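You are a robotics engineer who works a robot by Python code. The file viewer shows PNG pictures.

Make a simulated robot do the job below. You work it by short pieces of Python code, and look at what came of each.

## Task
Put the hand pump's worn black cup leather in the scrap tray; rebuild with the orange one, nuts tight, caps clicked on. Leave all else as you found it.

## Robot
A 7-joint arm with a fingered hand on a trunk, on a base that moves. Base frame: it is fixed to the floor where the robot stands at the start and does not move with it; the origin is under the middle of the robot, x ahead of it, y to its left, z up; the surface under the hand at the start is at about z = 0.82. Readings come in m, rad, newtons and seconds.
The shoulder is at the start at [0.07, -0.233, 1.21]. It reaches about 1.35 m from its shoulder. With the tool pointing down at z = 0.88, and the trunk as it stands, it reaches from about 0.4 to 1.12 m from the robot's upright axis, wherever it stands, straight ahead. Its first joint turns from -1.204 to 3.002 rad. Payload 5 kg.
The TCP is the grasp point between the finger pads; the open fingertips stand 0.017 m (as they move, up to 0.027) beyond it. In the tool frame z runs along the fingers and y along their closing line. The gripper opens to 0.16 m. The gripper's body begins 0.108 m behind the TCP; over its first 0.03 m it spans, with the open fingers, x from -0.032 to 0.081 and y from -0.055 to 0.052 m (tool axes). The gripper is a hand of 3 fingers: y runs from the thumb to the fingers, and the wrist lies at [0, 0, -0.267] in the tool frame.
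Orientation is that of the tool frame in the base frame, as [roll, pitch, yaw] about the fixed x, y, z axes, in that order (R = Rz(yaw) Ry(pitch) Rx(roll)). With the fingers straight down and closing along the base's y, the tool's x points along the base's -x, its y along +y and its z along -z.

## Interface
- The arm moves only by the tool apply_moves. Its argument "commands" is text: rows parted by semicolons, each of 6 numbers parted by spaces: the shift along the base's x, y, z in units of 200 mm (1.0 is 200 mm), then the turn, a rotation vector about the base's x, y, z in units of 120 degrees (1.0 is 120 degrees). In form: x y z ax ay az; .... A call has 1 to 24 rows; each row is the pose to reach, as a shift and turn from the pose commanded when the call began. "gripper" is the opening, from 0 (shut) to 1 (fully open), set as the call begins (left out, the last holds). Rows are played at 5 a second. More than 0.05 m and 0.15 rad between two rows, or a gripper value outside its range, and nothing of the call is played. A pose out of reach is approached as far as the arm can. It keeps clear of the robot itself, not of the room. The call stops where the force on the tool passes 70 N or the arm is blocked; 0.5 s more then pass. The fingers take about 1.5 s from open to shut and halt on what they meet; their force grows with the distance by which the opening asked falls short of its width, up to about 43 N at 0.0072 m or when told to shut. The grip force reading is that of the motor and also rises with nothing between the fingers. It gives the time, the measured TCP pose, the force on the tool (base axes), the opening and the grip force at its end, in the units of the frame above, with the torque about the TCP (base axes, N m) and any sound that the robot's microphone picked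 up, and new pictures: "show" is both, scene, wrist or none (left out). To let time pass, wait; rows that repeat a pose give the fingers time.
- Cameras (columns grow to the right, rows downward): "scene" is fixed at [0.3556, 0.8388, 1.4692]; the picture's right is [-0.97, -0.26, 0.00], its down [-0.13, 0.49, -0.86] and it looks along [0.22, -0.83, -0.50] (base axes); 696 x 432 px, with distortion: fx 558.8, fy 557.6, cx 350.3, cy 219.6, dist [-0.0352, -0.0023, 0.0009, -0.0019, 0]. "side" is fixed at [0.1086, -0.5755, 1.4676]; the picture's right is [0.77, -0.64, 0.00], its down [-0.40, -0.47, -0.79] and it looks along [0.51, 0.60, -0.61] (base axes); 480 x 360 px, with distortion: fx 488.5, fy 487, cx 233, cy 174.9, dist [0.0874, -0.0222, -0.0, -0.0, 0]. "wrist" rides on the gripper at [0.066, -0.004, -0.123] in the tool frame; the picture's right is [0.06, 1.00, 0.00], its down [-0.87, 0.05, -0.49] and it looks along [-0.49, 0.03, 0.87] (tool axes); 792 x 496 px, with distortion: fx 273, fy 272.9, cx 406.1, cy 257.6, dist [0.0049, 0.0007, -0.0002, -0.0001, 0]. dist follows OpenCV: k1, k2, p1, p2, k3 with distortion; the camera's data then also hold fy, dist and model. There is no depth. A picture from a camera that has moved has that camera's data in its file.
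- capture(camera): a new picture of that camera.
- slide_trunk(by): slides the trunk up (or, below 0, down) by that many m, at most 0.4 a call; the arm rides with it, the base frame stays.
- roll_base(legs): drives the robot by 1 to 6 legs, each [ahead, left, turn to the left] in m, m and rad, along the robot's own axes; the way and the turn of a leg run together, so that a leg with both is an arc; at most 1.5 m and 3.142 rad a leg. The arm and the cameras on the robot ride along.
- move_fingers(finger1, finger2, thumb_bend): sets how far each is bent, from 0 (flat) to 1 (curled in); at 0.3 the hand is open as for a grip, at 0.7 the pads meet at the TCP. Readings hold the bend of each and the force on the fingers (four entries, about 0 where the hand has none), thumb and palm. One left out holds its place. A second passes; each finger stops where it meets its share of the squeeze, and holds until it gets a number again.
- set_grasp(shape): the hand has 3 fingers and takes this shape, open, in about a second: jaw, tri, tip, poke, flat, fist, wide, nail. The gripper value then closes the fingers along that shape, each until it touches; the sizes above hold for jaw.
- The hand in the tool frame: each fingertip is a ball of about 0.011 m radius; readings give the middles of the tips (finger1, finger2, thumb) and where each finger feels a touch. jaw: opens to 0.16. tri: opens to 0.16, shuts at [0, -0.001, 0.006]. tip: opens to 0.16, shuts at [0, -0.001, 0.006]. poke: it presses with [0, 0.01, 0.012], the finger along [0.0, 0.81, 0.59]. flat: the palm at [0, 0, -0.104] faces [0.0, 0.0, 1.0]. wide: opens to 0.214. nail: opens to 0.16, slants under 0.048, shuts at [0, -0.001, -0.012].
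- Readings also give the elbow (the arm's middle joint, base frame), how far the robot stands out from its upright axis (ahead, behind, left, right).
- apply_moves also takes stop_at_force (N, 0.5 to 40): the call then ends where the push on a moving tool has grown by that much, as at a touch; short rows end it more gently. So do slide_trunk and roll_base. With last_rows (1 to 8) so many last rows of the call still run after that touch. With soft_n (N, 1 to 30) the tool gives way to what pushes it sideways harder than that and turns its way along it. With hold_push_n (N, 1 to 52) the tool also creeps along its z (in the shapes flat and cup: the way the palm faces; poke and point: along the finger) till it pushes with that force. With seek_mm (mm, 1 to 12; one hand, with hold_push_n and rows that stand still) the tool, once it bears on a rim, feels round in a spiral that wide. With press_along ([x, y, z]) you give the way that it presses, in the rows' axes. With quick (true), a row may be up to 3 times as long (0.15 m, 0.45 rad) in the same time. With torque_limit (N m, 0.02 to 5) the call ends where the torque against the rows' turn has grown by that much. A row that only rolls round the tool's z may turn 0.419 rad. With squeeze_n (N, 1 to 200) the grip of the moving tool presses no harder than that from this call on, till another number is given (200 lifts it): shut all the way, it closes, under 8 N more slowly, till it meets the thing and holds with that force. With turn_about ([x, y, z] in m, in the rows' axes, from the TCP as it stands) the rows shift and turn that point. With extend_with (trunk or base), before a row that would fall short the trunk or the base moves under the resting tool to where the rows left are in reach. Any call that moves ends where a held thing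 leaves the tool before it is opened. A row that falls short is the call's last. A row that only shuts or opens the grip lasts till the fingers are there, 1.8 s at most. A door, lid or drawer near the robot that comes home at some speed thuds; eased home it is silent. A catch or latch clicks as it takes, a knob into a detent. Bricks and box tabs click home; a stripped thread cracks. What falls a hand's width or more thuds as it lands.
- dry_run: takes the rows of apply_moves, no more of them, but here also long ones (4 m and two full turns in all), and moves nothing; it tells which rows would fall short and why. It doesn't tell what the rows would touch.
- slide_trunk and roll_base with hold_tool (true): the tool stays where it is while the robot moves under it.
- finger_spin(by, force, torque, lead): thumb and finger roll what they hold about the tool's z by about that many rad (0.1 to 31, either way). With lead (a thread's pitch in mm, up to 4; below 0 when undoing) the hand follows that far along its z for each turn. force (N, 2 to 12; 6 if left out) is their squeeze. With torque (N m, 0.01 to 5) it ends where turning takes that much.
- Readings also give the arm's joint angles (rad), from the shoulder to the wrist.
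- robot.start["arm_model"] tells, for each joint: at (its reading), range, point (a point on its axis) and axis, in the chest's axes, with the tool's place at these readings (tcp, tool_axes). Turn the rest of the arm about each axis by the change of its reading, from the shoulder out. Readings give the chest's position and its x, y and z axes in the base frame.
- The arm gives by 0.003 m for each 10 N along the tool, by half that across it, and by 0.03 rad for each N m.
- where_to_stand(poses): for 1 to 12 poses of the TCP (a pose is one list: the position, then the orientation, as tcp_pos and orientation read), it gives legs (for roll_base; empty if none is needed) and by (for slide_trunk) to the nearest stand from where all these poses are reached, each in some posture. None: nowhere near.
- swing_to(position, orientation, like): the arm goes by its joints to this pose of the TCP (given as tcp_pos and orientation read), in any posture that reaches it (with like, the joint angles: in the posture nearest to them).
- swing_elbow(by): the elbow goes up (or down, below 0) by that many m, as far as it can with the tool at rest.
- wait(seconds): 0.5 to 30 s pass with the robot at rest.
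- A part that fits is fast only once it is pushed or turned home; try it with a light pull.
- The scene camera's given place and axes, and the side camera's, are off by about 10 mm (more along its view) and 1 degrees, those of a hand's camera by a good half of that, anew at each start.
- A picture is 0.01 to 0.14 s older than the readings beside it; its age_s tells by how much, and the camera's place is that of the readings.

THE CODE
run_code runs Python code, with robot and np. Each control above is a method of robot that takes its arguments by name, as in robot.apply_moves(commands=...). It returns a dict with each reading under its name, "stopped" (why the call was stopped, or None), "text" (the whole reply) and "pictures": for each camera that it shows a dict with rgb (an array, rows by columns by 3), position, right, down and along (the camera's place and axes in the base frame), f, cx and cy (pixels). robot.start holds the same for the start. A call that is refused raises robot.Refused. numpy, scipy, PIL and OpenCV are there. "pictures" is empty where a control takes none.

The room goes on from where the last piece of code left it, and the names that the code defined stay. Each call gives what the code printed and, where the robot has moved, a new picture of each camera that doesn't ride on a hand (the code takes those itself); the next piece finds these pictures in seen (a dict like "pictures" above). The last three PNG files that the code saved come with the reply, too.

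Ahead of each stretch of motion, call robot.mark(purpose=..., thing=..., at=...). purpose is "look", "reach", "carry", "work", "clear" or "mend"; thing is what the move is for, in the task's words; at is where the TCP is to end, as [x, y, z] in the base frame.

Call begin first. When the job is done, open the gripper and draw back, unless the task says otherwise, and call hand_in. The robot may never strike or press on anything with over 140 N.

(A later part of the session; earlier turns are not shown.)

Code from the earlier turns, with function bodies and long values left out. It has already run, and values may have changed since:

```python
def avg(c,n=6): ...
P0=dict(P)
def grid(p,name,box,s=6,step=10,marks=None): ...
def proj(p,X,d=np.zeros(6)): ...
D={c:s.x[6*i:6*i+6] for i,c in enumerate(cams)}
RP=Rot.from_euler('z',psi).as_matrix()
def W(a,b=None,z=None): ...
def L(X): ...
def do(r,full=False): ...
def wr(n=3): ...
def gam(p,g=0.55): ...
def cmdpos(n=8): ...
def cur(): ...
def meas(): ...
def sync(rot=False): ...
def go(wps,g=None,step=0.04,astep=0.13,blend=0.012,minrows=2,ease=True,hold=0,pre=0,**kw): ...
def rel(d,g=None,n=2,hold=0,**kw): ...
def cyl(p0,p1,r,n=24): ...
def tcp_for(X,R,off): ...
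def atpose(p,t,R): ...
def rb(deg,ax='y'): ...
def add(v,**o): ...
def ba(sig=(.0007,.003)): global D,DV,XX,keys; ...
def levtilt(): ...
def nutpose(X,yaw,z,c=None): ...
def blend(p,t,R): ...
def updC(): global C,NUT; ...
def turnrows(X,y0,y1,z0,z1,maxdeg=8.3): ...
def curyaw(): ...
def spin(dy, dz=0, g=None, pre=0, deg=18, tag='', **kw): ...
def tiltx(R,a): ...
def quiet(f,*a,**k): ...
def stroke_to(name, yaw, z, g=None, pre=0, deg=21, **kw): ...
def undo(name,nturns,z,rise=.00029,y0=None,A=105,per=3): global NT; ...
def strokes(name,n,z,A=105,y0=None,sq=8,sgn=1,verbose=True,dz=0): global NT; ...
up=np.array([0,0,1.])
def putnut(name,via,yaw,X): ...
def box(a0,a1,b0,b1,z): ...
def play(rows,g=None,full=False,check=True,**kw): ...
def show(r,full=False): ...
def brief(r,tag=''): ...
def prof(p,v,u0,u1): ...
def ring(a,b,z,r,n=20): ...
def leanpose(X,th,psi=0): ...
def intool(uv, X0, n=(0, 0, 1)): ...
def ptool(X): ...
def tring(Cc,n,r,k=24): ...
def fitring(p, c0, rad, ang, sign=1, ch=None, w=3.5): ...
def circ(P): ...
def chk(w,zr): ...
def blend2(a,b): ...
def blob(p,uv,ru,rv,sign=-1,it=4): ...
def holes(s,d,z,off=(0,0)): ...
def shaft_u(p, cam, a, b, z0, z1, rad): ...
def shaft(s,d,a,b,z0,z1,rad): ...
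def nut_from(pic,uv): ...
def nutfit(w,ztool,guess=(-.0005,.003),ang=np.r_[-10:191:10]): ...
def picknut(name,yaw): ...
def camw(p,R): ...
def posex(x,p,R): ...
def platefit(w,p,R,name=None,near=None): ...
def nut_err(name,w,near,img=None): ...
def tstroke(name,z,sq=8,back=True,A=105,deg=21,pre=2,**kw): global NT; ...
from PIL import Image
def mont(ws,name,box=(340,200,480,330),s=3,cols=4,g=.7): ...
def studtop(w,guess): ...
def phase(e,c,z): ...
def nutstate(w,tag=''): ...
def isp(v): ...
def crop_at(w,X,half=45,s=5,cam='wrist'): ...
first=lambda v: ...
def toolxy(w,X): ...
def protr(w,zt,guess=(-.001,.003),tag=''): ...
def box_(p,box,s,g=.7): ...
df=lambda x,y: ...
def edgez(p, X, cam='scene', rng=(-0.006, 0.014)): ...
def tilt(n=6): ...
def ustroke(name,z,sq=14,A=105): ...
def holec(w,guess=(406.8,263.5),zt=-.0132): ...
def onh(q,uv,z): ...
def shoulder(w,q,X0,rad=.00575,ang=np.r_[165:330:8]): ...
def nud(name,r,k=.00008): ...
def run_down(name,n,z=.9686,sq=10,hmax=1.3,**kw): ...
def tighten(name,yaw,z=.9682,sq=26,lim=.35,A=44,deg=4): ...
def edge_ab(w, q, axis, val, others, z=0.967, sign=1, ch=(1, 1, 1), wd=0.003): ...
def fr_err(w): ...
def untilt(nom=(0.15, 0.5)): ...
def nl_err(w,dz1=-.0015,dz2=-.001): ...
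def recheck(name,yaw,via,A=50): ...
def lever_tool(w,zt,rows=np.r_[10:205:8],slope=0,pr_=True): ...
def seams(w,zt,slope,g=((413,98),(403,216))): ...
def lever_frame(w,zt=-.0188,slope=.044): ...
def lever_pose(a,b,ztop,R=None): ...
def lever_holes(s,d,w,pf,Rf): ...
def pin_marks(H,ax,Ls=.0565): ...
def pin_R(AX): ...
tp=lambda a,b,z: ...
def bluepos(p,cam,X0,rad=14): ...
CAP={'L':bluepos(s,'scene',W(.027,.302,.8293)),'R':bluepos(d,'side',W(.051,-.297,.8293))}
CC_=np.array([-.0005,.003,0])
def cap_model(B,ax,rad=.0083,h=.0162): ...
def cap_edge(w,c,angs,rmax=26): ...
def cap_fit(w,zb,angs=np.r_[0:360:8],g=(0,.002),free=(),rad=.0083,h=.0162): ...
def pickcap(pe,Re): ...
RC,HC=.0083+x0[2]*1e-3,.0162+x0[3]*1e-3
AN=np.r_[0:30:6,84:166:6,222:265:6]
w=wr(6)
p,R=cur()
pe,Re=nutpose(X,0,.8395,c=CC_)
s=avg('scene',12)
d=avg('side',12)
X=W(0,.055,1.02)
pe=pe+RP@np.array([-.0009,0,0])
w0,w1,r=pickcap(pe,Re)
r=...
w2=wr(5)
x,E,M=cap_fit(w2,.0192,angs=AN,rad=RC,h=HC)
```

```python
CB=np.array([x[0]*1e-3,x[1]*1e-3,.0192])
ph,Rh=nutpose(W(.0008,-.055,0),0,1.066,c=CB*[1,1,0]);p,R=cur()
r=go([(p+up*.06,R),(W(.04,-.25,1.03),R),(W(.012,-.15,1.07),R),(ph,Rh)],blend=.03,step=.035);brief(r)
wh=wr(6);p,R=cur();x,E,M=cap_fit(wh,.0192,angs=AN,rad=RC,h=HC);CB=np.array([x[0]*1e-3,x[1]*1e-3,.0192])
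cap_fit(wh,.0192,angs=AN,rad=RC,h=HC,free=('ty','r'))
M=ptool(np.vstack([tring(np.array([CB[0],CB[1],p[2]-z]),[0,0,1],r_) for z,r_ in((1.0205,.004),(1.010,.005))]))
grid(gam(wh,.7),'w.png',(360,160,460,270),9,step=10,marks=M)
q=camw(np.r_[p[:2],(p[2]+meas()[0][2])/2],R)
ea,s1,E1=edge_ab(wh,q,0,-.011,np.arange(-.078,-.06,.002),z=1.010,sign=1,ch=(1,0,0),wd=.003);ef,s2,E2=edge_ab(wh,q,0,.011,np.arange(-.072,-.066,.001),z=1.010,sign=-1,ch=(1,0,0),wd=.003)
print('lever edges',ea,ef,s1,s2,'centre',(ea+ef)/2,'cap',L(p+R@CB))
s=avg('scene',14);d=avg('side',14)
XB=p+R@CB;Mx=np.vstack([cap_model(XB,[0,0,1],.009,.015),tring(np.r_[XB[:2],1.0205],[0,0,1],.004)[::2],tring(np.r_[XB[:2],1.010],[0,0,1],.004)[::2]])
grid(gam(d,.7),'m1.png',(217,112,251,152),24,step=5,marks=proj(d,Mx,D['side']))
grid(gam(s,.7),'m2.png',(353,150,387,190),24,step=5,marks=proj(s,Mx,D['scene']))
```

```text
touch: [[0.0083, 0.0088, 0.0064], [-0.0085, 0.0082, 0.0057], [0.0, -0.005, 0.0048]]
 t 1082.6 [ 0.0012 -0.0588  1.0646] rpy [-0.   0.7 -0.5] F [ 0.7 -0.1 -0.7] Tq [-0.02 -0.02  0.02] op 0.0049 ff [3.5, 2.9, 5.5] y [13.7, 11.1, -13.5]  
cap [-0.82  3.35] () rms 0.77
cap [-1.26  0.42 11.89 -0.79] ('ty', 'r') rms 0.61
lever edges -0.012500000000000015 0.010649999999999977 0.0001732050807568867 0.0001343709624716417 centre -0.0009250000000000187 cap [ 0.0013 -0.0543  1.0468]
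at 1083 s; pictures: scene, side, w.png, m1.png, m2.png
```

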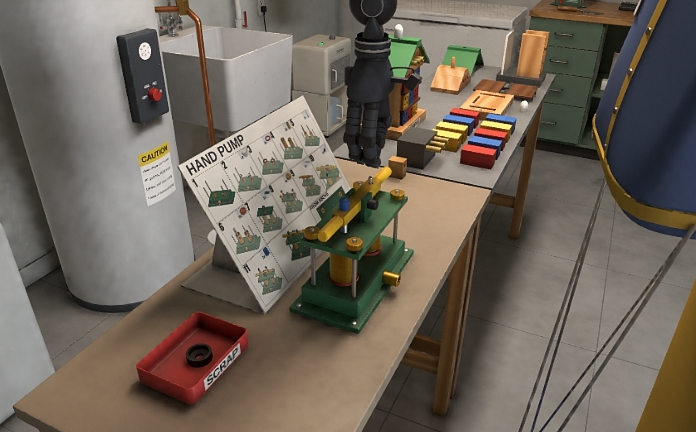

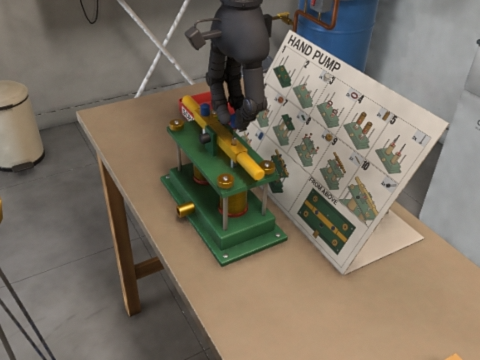

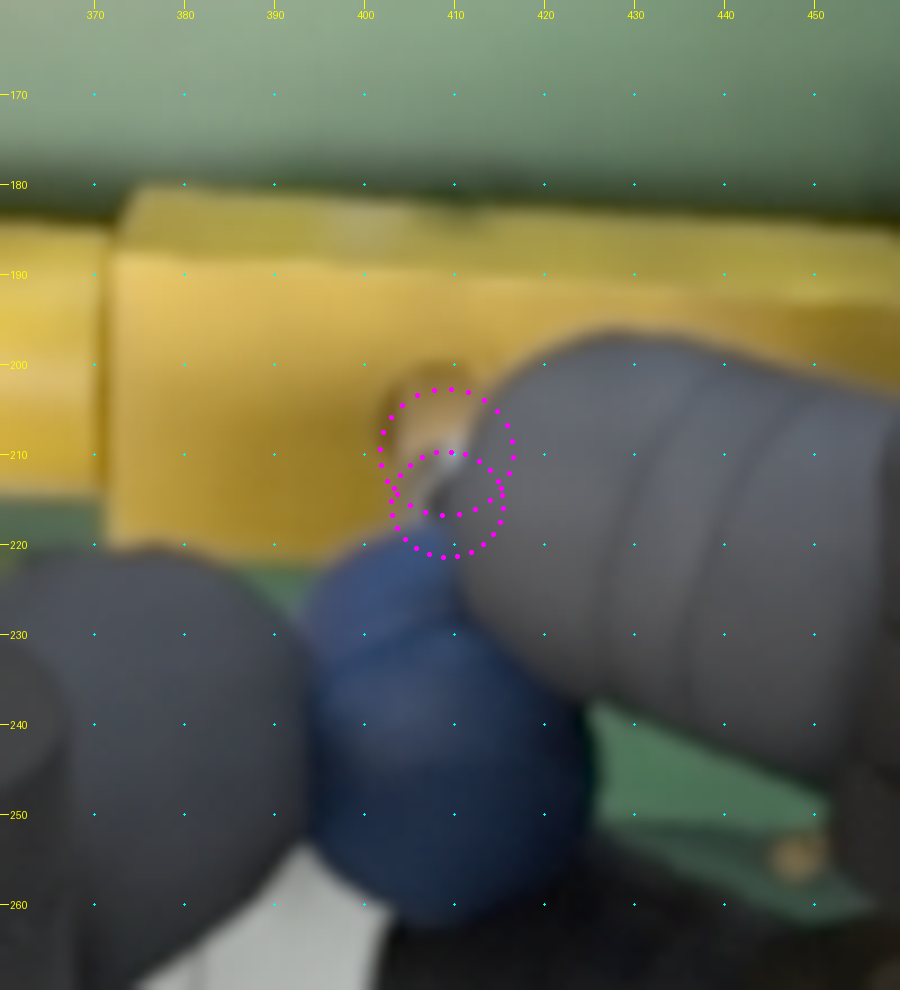

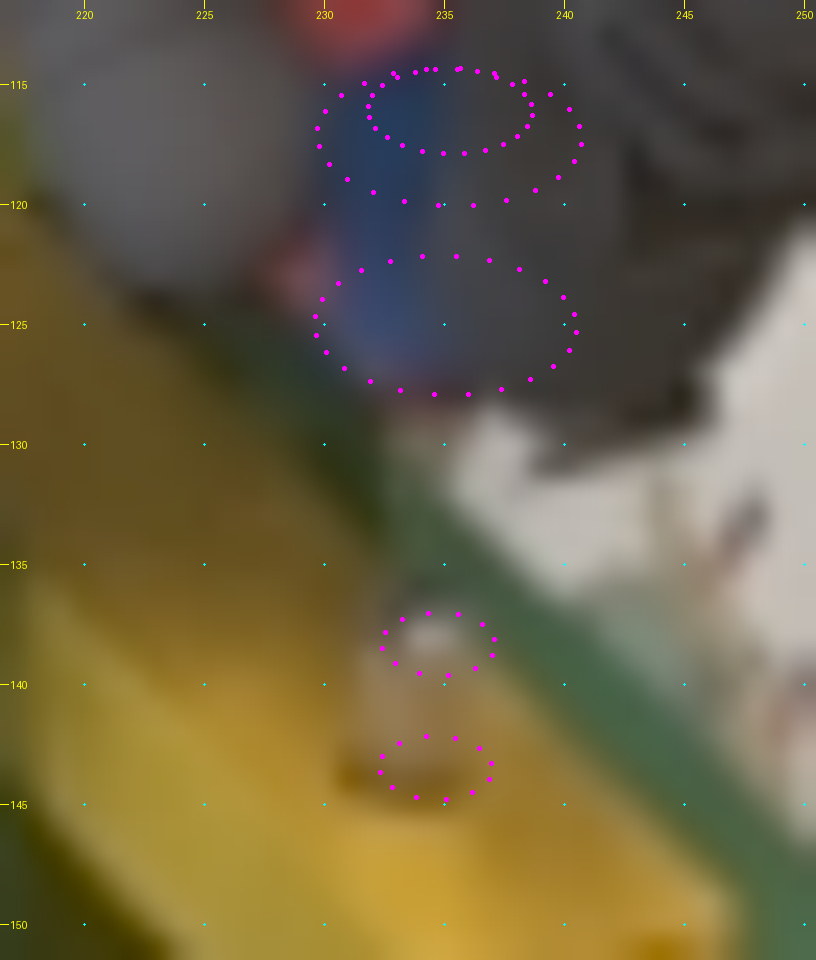

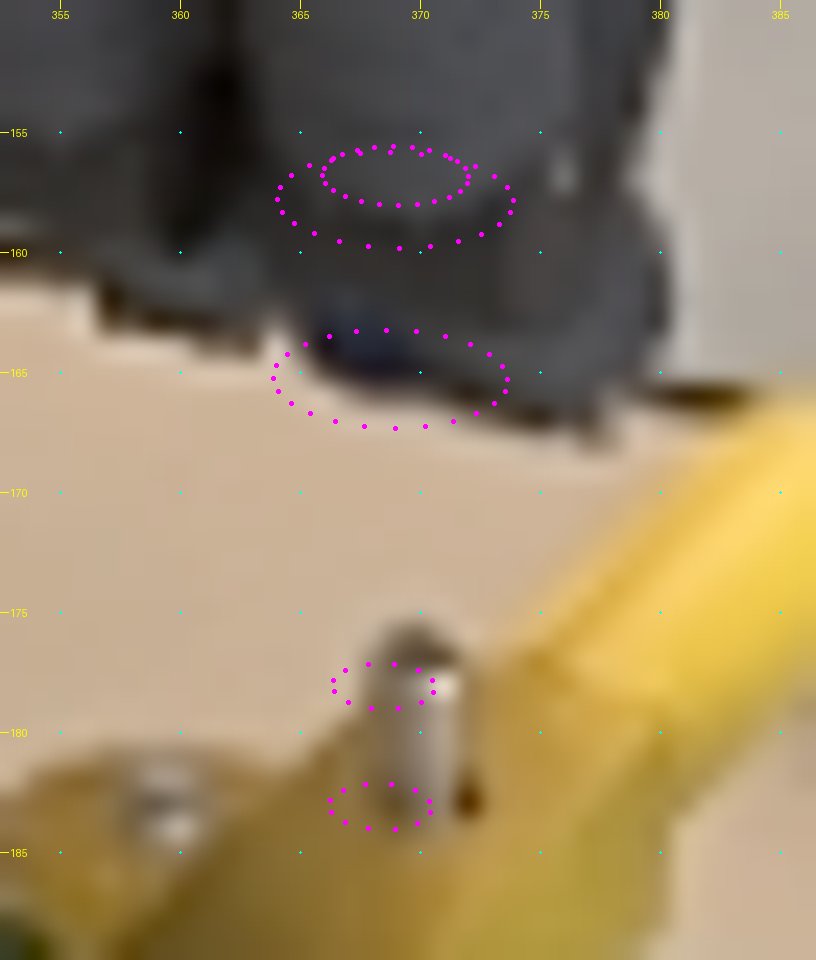

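```python
p,R=cur();p1=p+RP@np.array([-.0013,.0006,0])
r=go([(np.r_[p1[:2],1.046],R)],step=.012);brief(r)
w=wr(6);q=camw(np.r_[p1[:2],(1.046+meas()[0][2])/2],R)
ea2,s1,E1=edge_ab(w,q,0,ea,np.arange(-.078,-.06,.002),z=1.010,sign=1,ch=(1,0,0),wd=.003);print('near edge',ea2,s1,'a error',ea2-ea)
if abs(ea2-ea)>.0006: p1=p1+RP@np.array([np.clip((ea2-ea)*.5,-.0007,.0007),0,0])
robot.mark(purpose='work',thing='right blue cap',at=[float(p1[0]),float(p1[1]),1.029])
r=go([(np.r_[p1[:2],1.044],R),(np.r_[p1[:2],1.0285],R)],step=.002,blend=0,ease=False,stop_at_force=3.5);brief(r)
w1=wr(6);mont([wh,w,w1],'m1.png',box=(350,180,470,300),cols=3,s=5)
s=avg('scene',8);d=avg('side',8)
X=W(0,-.055,1.022);Image.fromarray(np.hstack([crop_at(d,X,20,18,'side'),crop_at(s,X,20,18,'scene')])).save('m2.png')
```

```text
touch: [[0.0077, 0.0092, 0.0059], [-0.0084, 0.0071, 0.006], [0.0006, -0.0048, 0.0056]]
 t 1083.7 [-0.     -0.056   1.0464] rpy [ 0.1  0.7 -0.5] F [-0.5  0.4  0.1] Tq [-0.04  0.02  0.  ] op 0.0049 ff [3.5, 2.9, 5.4] y [13.7, 11.1, -13.5]  
near edge -0.012700000000000038 0.00010914934835771324 a error -0.00020000000000002308
    touch: [[0.008, 0.0091, 0.0056], [-0.0082, 0.0069, 0.0054], [0.0, -0.0047, 0.0039]]
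 t 1085.8 [-0.001  -0.057   1.0305] rpy [ 0.1  0.7 -0.5] F [-0.5 -0.1  0.7] Tq [ 0.02  0.   -0.02] op 0.0051 ff [3.6, 3.1, 5.5] y [13.7, 11.1, -13.5]
at 1086 s; pictures: scene, side, m1.png, m2.png
```

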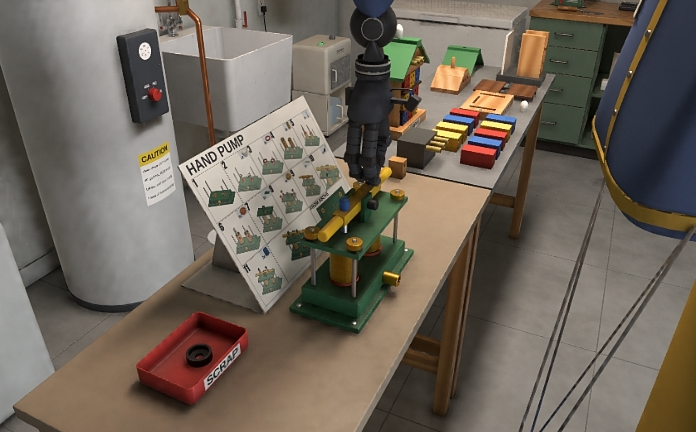

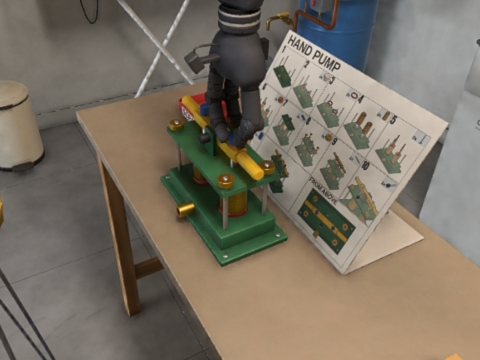

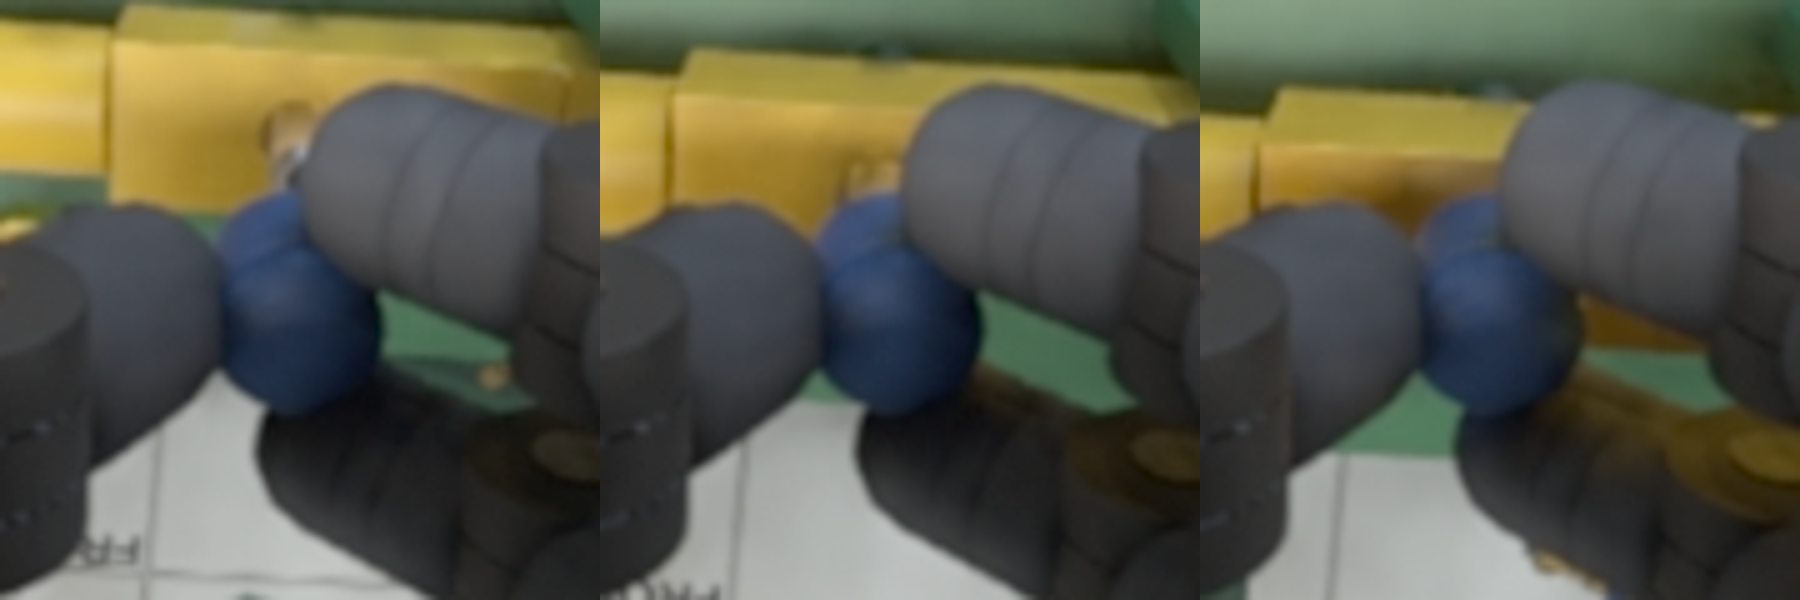

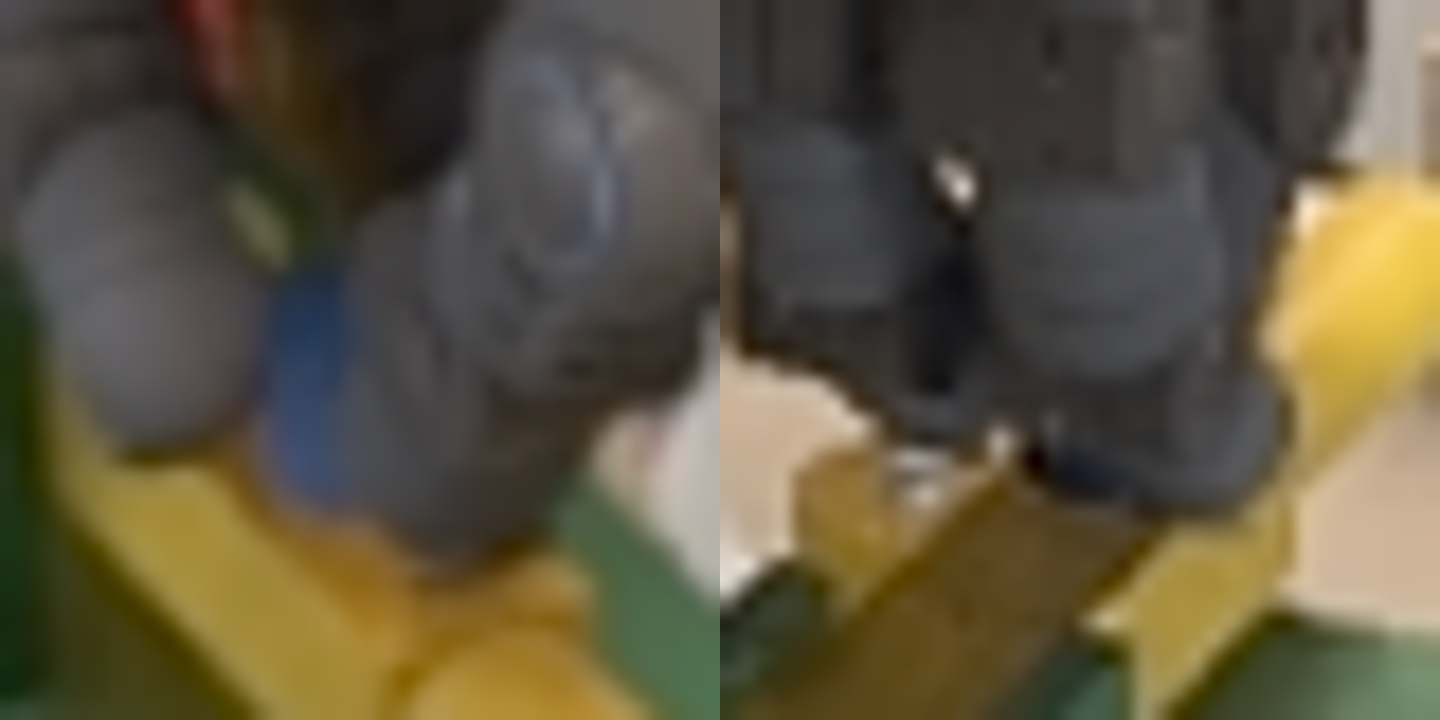

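```python
p,R=cur()
r=go([(p-up*.003,R)],step=.0007,ease=False,stop_at_force=5);brief(r,'press')
w2=wr(5);mont([w1,w2],'m1.png',box=(350,180,470,300),cols=2,s=5)
```

```text
touch: [[0.0077, 0.0083, 0.0058], [-0.0082, 0.0065, 0.0058], [-0.0017, -0.0076, 0.0093]]
    heard: snap
    stopped in row 5: the force on the tool changed by as much as was asked; the commanded pose now lies on the row's line, as far along as the tool got
    cmd [-0.0007 -0.0571  1.0288]
press t 1087.3 [-0.0004 -0.0576  1.0285] rpy [-0.   0.7 -0.5] F [ 1.  -3.   1.3] Tq [-0.09 -0.01  0.  ] op 0.0052 ff [3.7, 3.1, 9.4] y [12.8, 11.1, -13.5] stopped in row 5: the force on the tool changed by as much as was asked; the commanded pose now lies on the row's line, as far along as the tool got ['heard: snap']
at 1087 s; pictures: scene, side, m1.png
```

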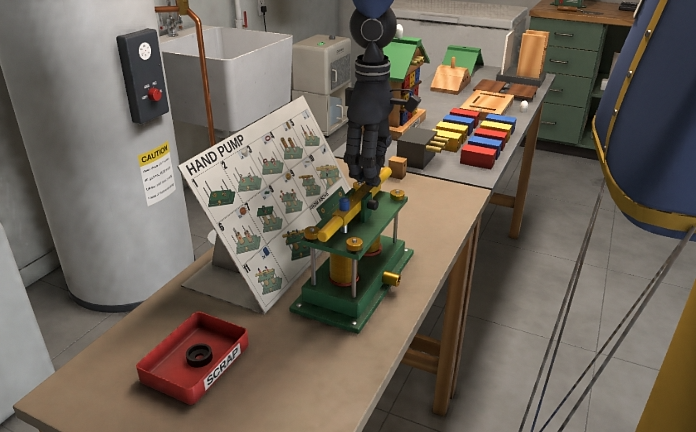

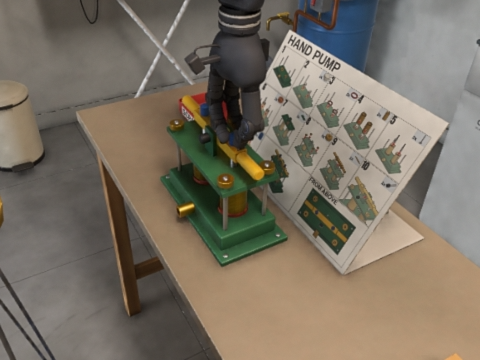

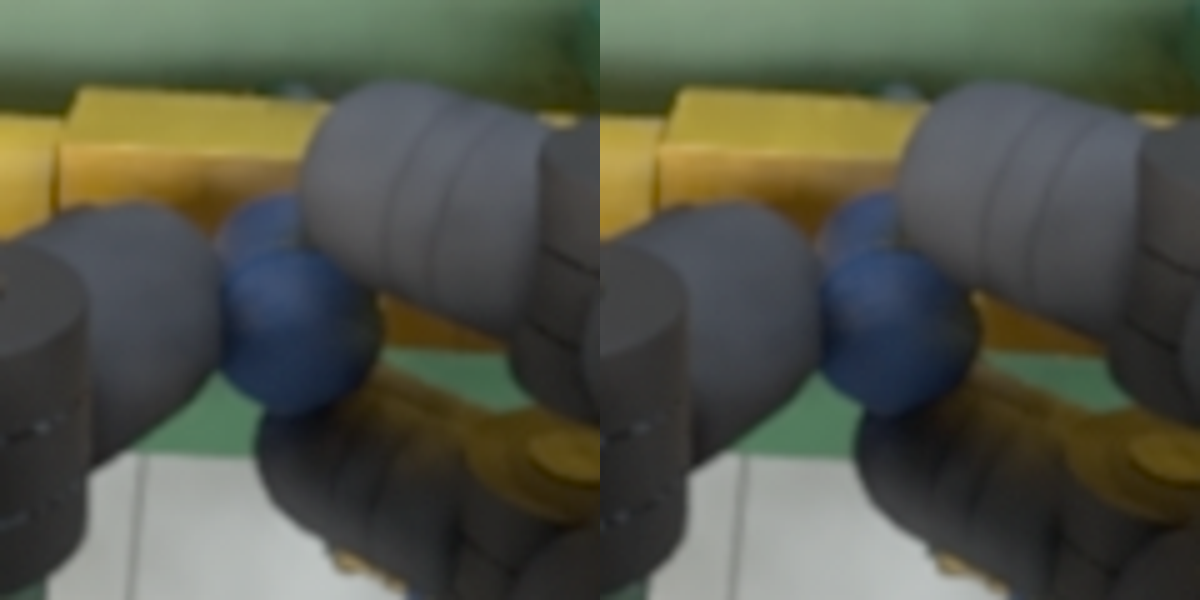

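```python
p,R=cur()
r=go([(np.r_[(p+RP@np.array([0,-.0004,0]))[:2],1.0314],R)],step=.0007,ease=False,hold=2);brief(r,'pull')
w3=wr(5);mont([w2,w3],'m1.png',box=(350,180,470,300),cols=2,s=5)
```

```text
mean force: [-0.08, -0.16, -3.18]
    touch: [[0.0079, 0.0096, 0.0058], [-0.0077, 0.0066, 0.0055], [0.0, -0.0052, 0.0059]]
pull t 1088.6 [-0.0017 -0.0573  1.0302] rpy [ 0.1  0.7 -0.5] F [-0.4  0.3 -3.1] Tq [-0.03  0.04  0.02] op 0.0046 ff [3.7, 3.1, 5.0] y [13.4, 11.1, -13.5]
at 1089 s; pictures: scene, side, m1.png
```

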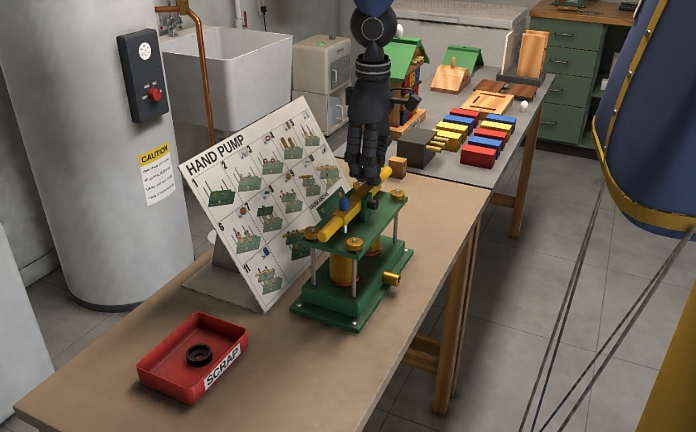

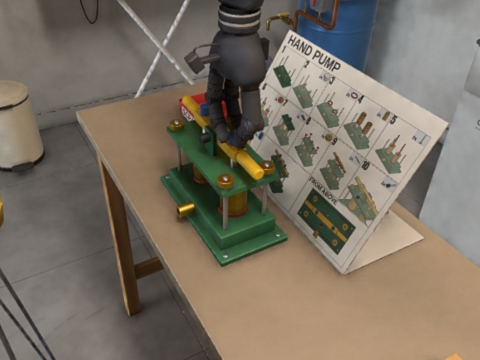

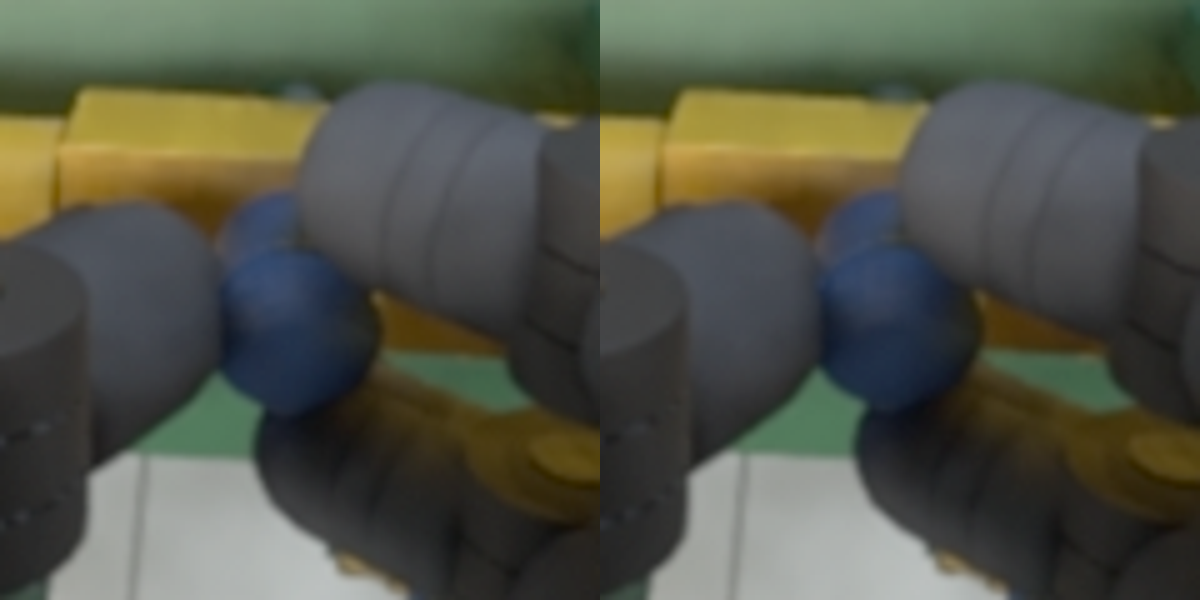

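```python
p,R=cur();pe=W(-.07,-.03,1.17)
robot.mark(purpose='clear',thing='right blue cap',at=[float(x) for x in pe])
r=rel([0,0,0],g=.032,n=3);brief(r)
r=go([(p+up*.04,R)],step=.02,ease=False);brief(r)
r=go([(W(-.02,-.05,1.12),R),(pe,R)],g=.16,step=.025,blend=.02);brief(r)
s=avg('scene',12);d=avg('side',12);w=wr(6)
Bs=(280,150,430,340);Bd=(150,85,300,275)
Image.fromarray(np.vstack([np.hstack([box_(s,Bs,4),box_(P0['scene'],Bs,4),df(box_(s,Bs,4),box_(P0['scene'],Bs,4))]),np.hstack([box_(d,Bd,4),box_(P0['side'],Bd,4),df(box_(d,Bd,4),box_(P0['side'],Bd,4))])])).save('m1.png')
Image.fromarray(np.hstack([df(box_(s,(0,0,696,432),2),box_(P0['scene'],(0,0,696,432),2))])).save('m2.png')
grid(gam(w,.7),'w.png',(0,0,792,496),2,step=100)
```

```text
mean force: [0.07, -0.11, -1.06]
 t 1090.3 [-0.0019 -0.0573  1.0316] rpy [ 0.1  0.7 -0.5] F [-0.6  0.3  0.1] Tq [ 0.03 -0.04  0.02] op 0.0324 ff [0.1, 0.0, 0.0] y [25.8, 25.9, -27.2]  
 t 1091.4 [-0.0004 -0.0572  1.0717] rpy [ 0.1  0.6 -0.5] F [ 0.   0.  -0.2] Tq [-0.01  0.01 -0.02] op 0.0324 ff [0.0, 0.1, 0.0] y [25.8, 25.9, -27.2]  
 t 1093.0 [-0.0696 -0.0298  1.1705] rpy [ 0.   0.5 -0.5] F [-0.2 -0.4 -0.1] Tq [0. 0. 0.] op 0.1592 ff [0.0, 0.0, 0.0] y [91.3, 90.4, -91.8]
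at 1093 s; pictures: scene, side, m1.png, m2.png, w.png
```

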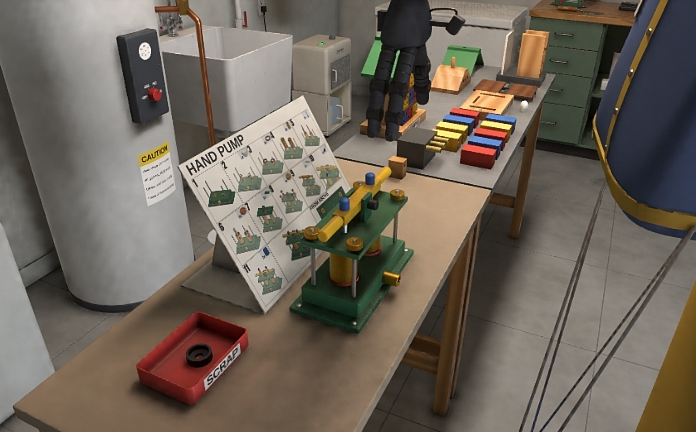

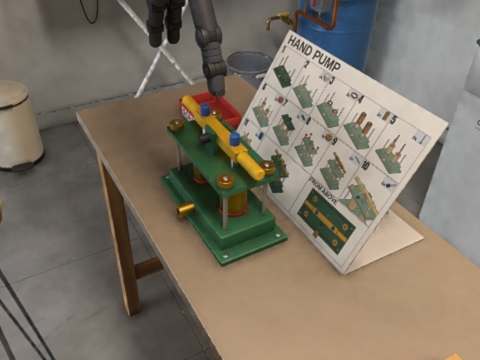

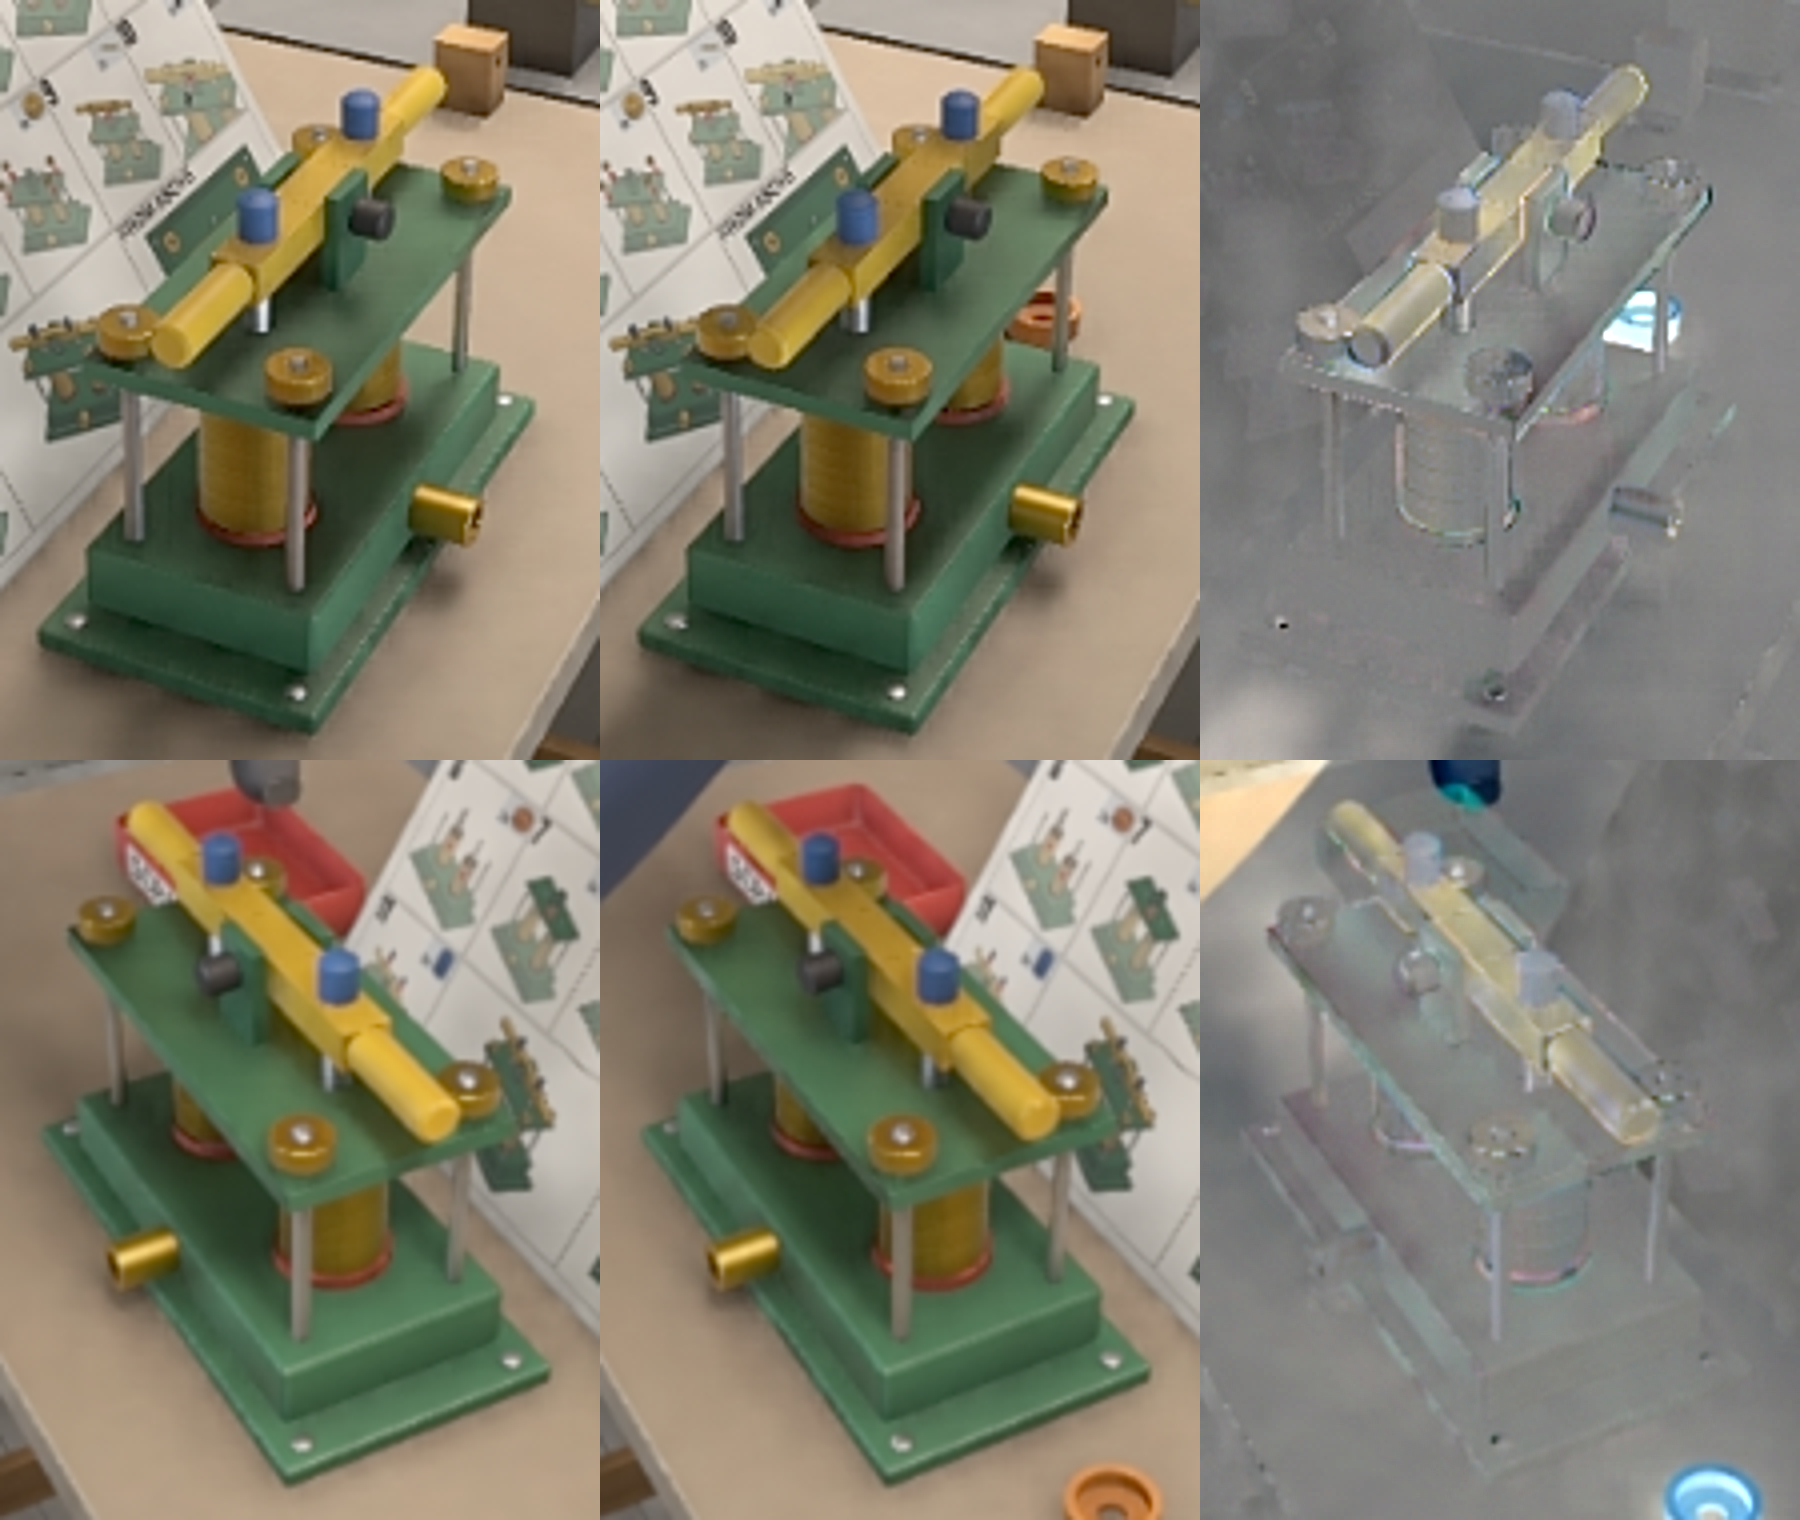

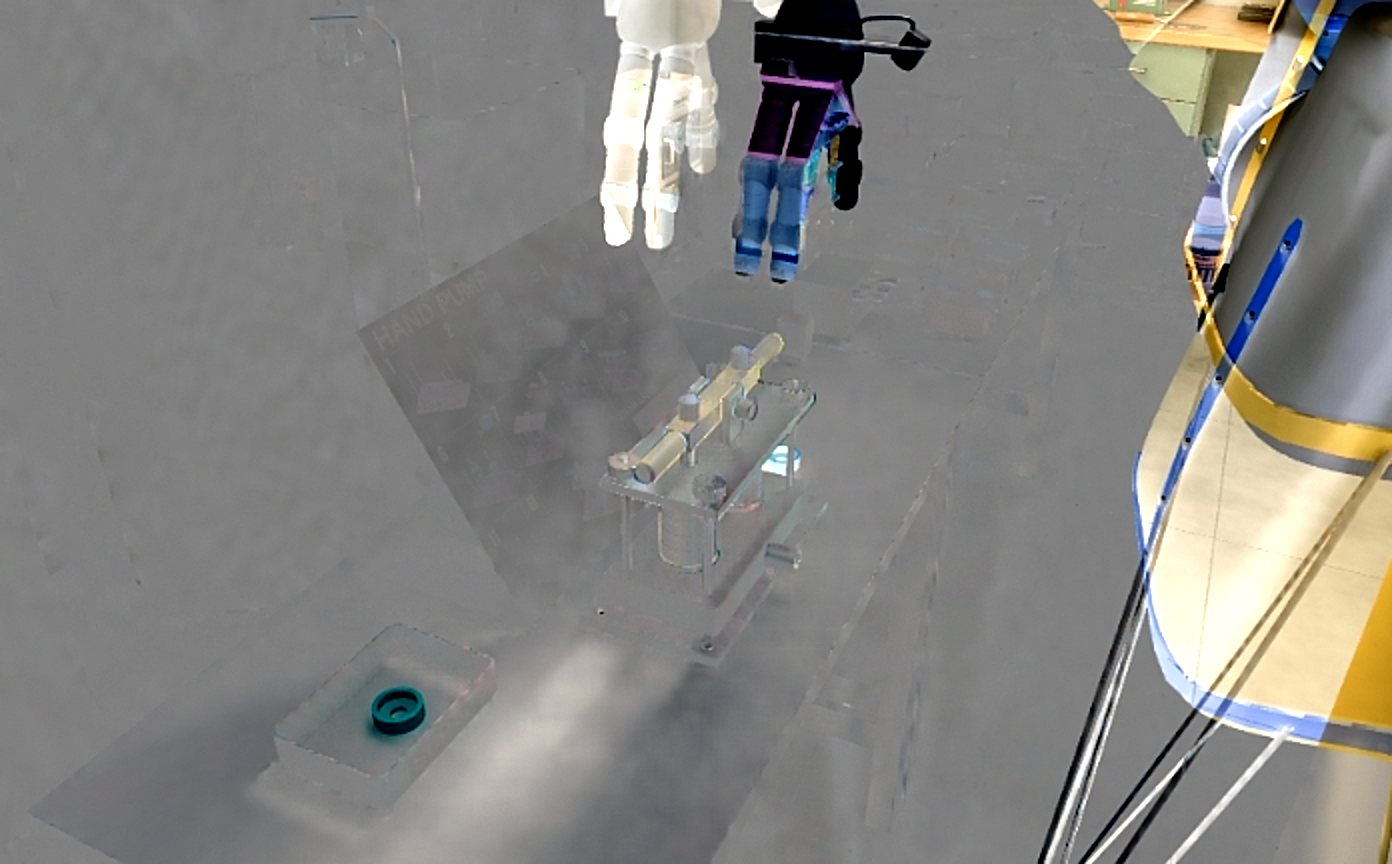

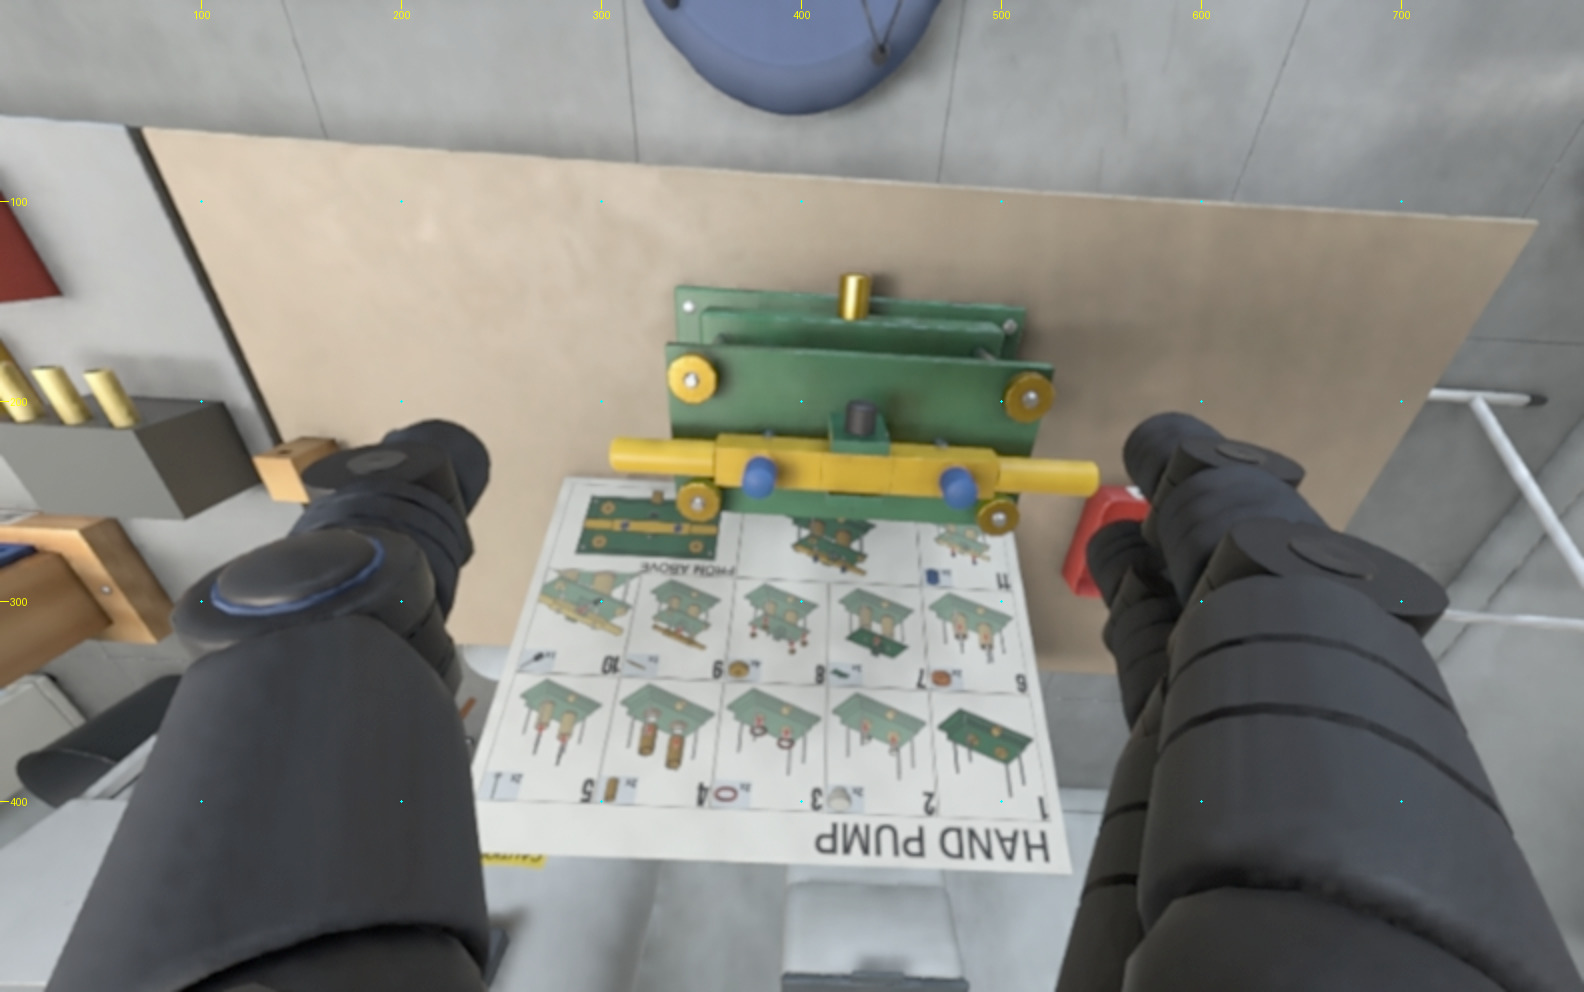

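Request:
hand_in()

```text
Handed in.
```

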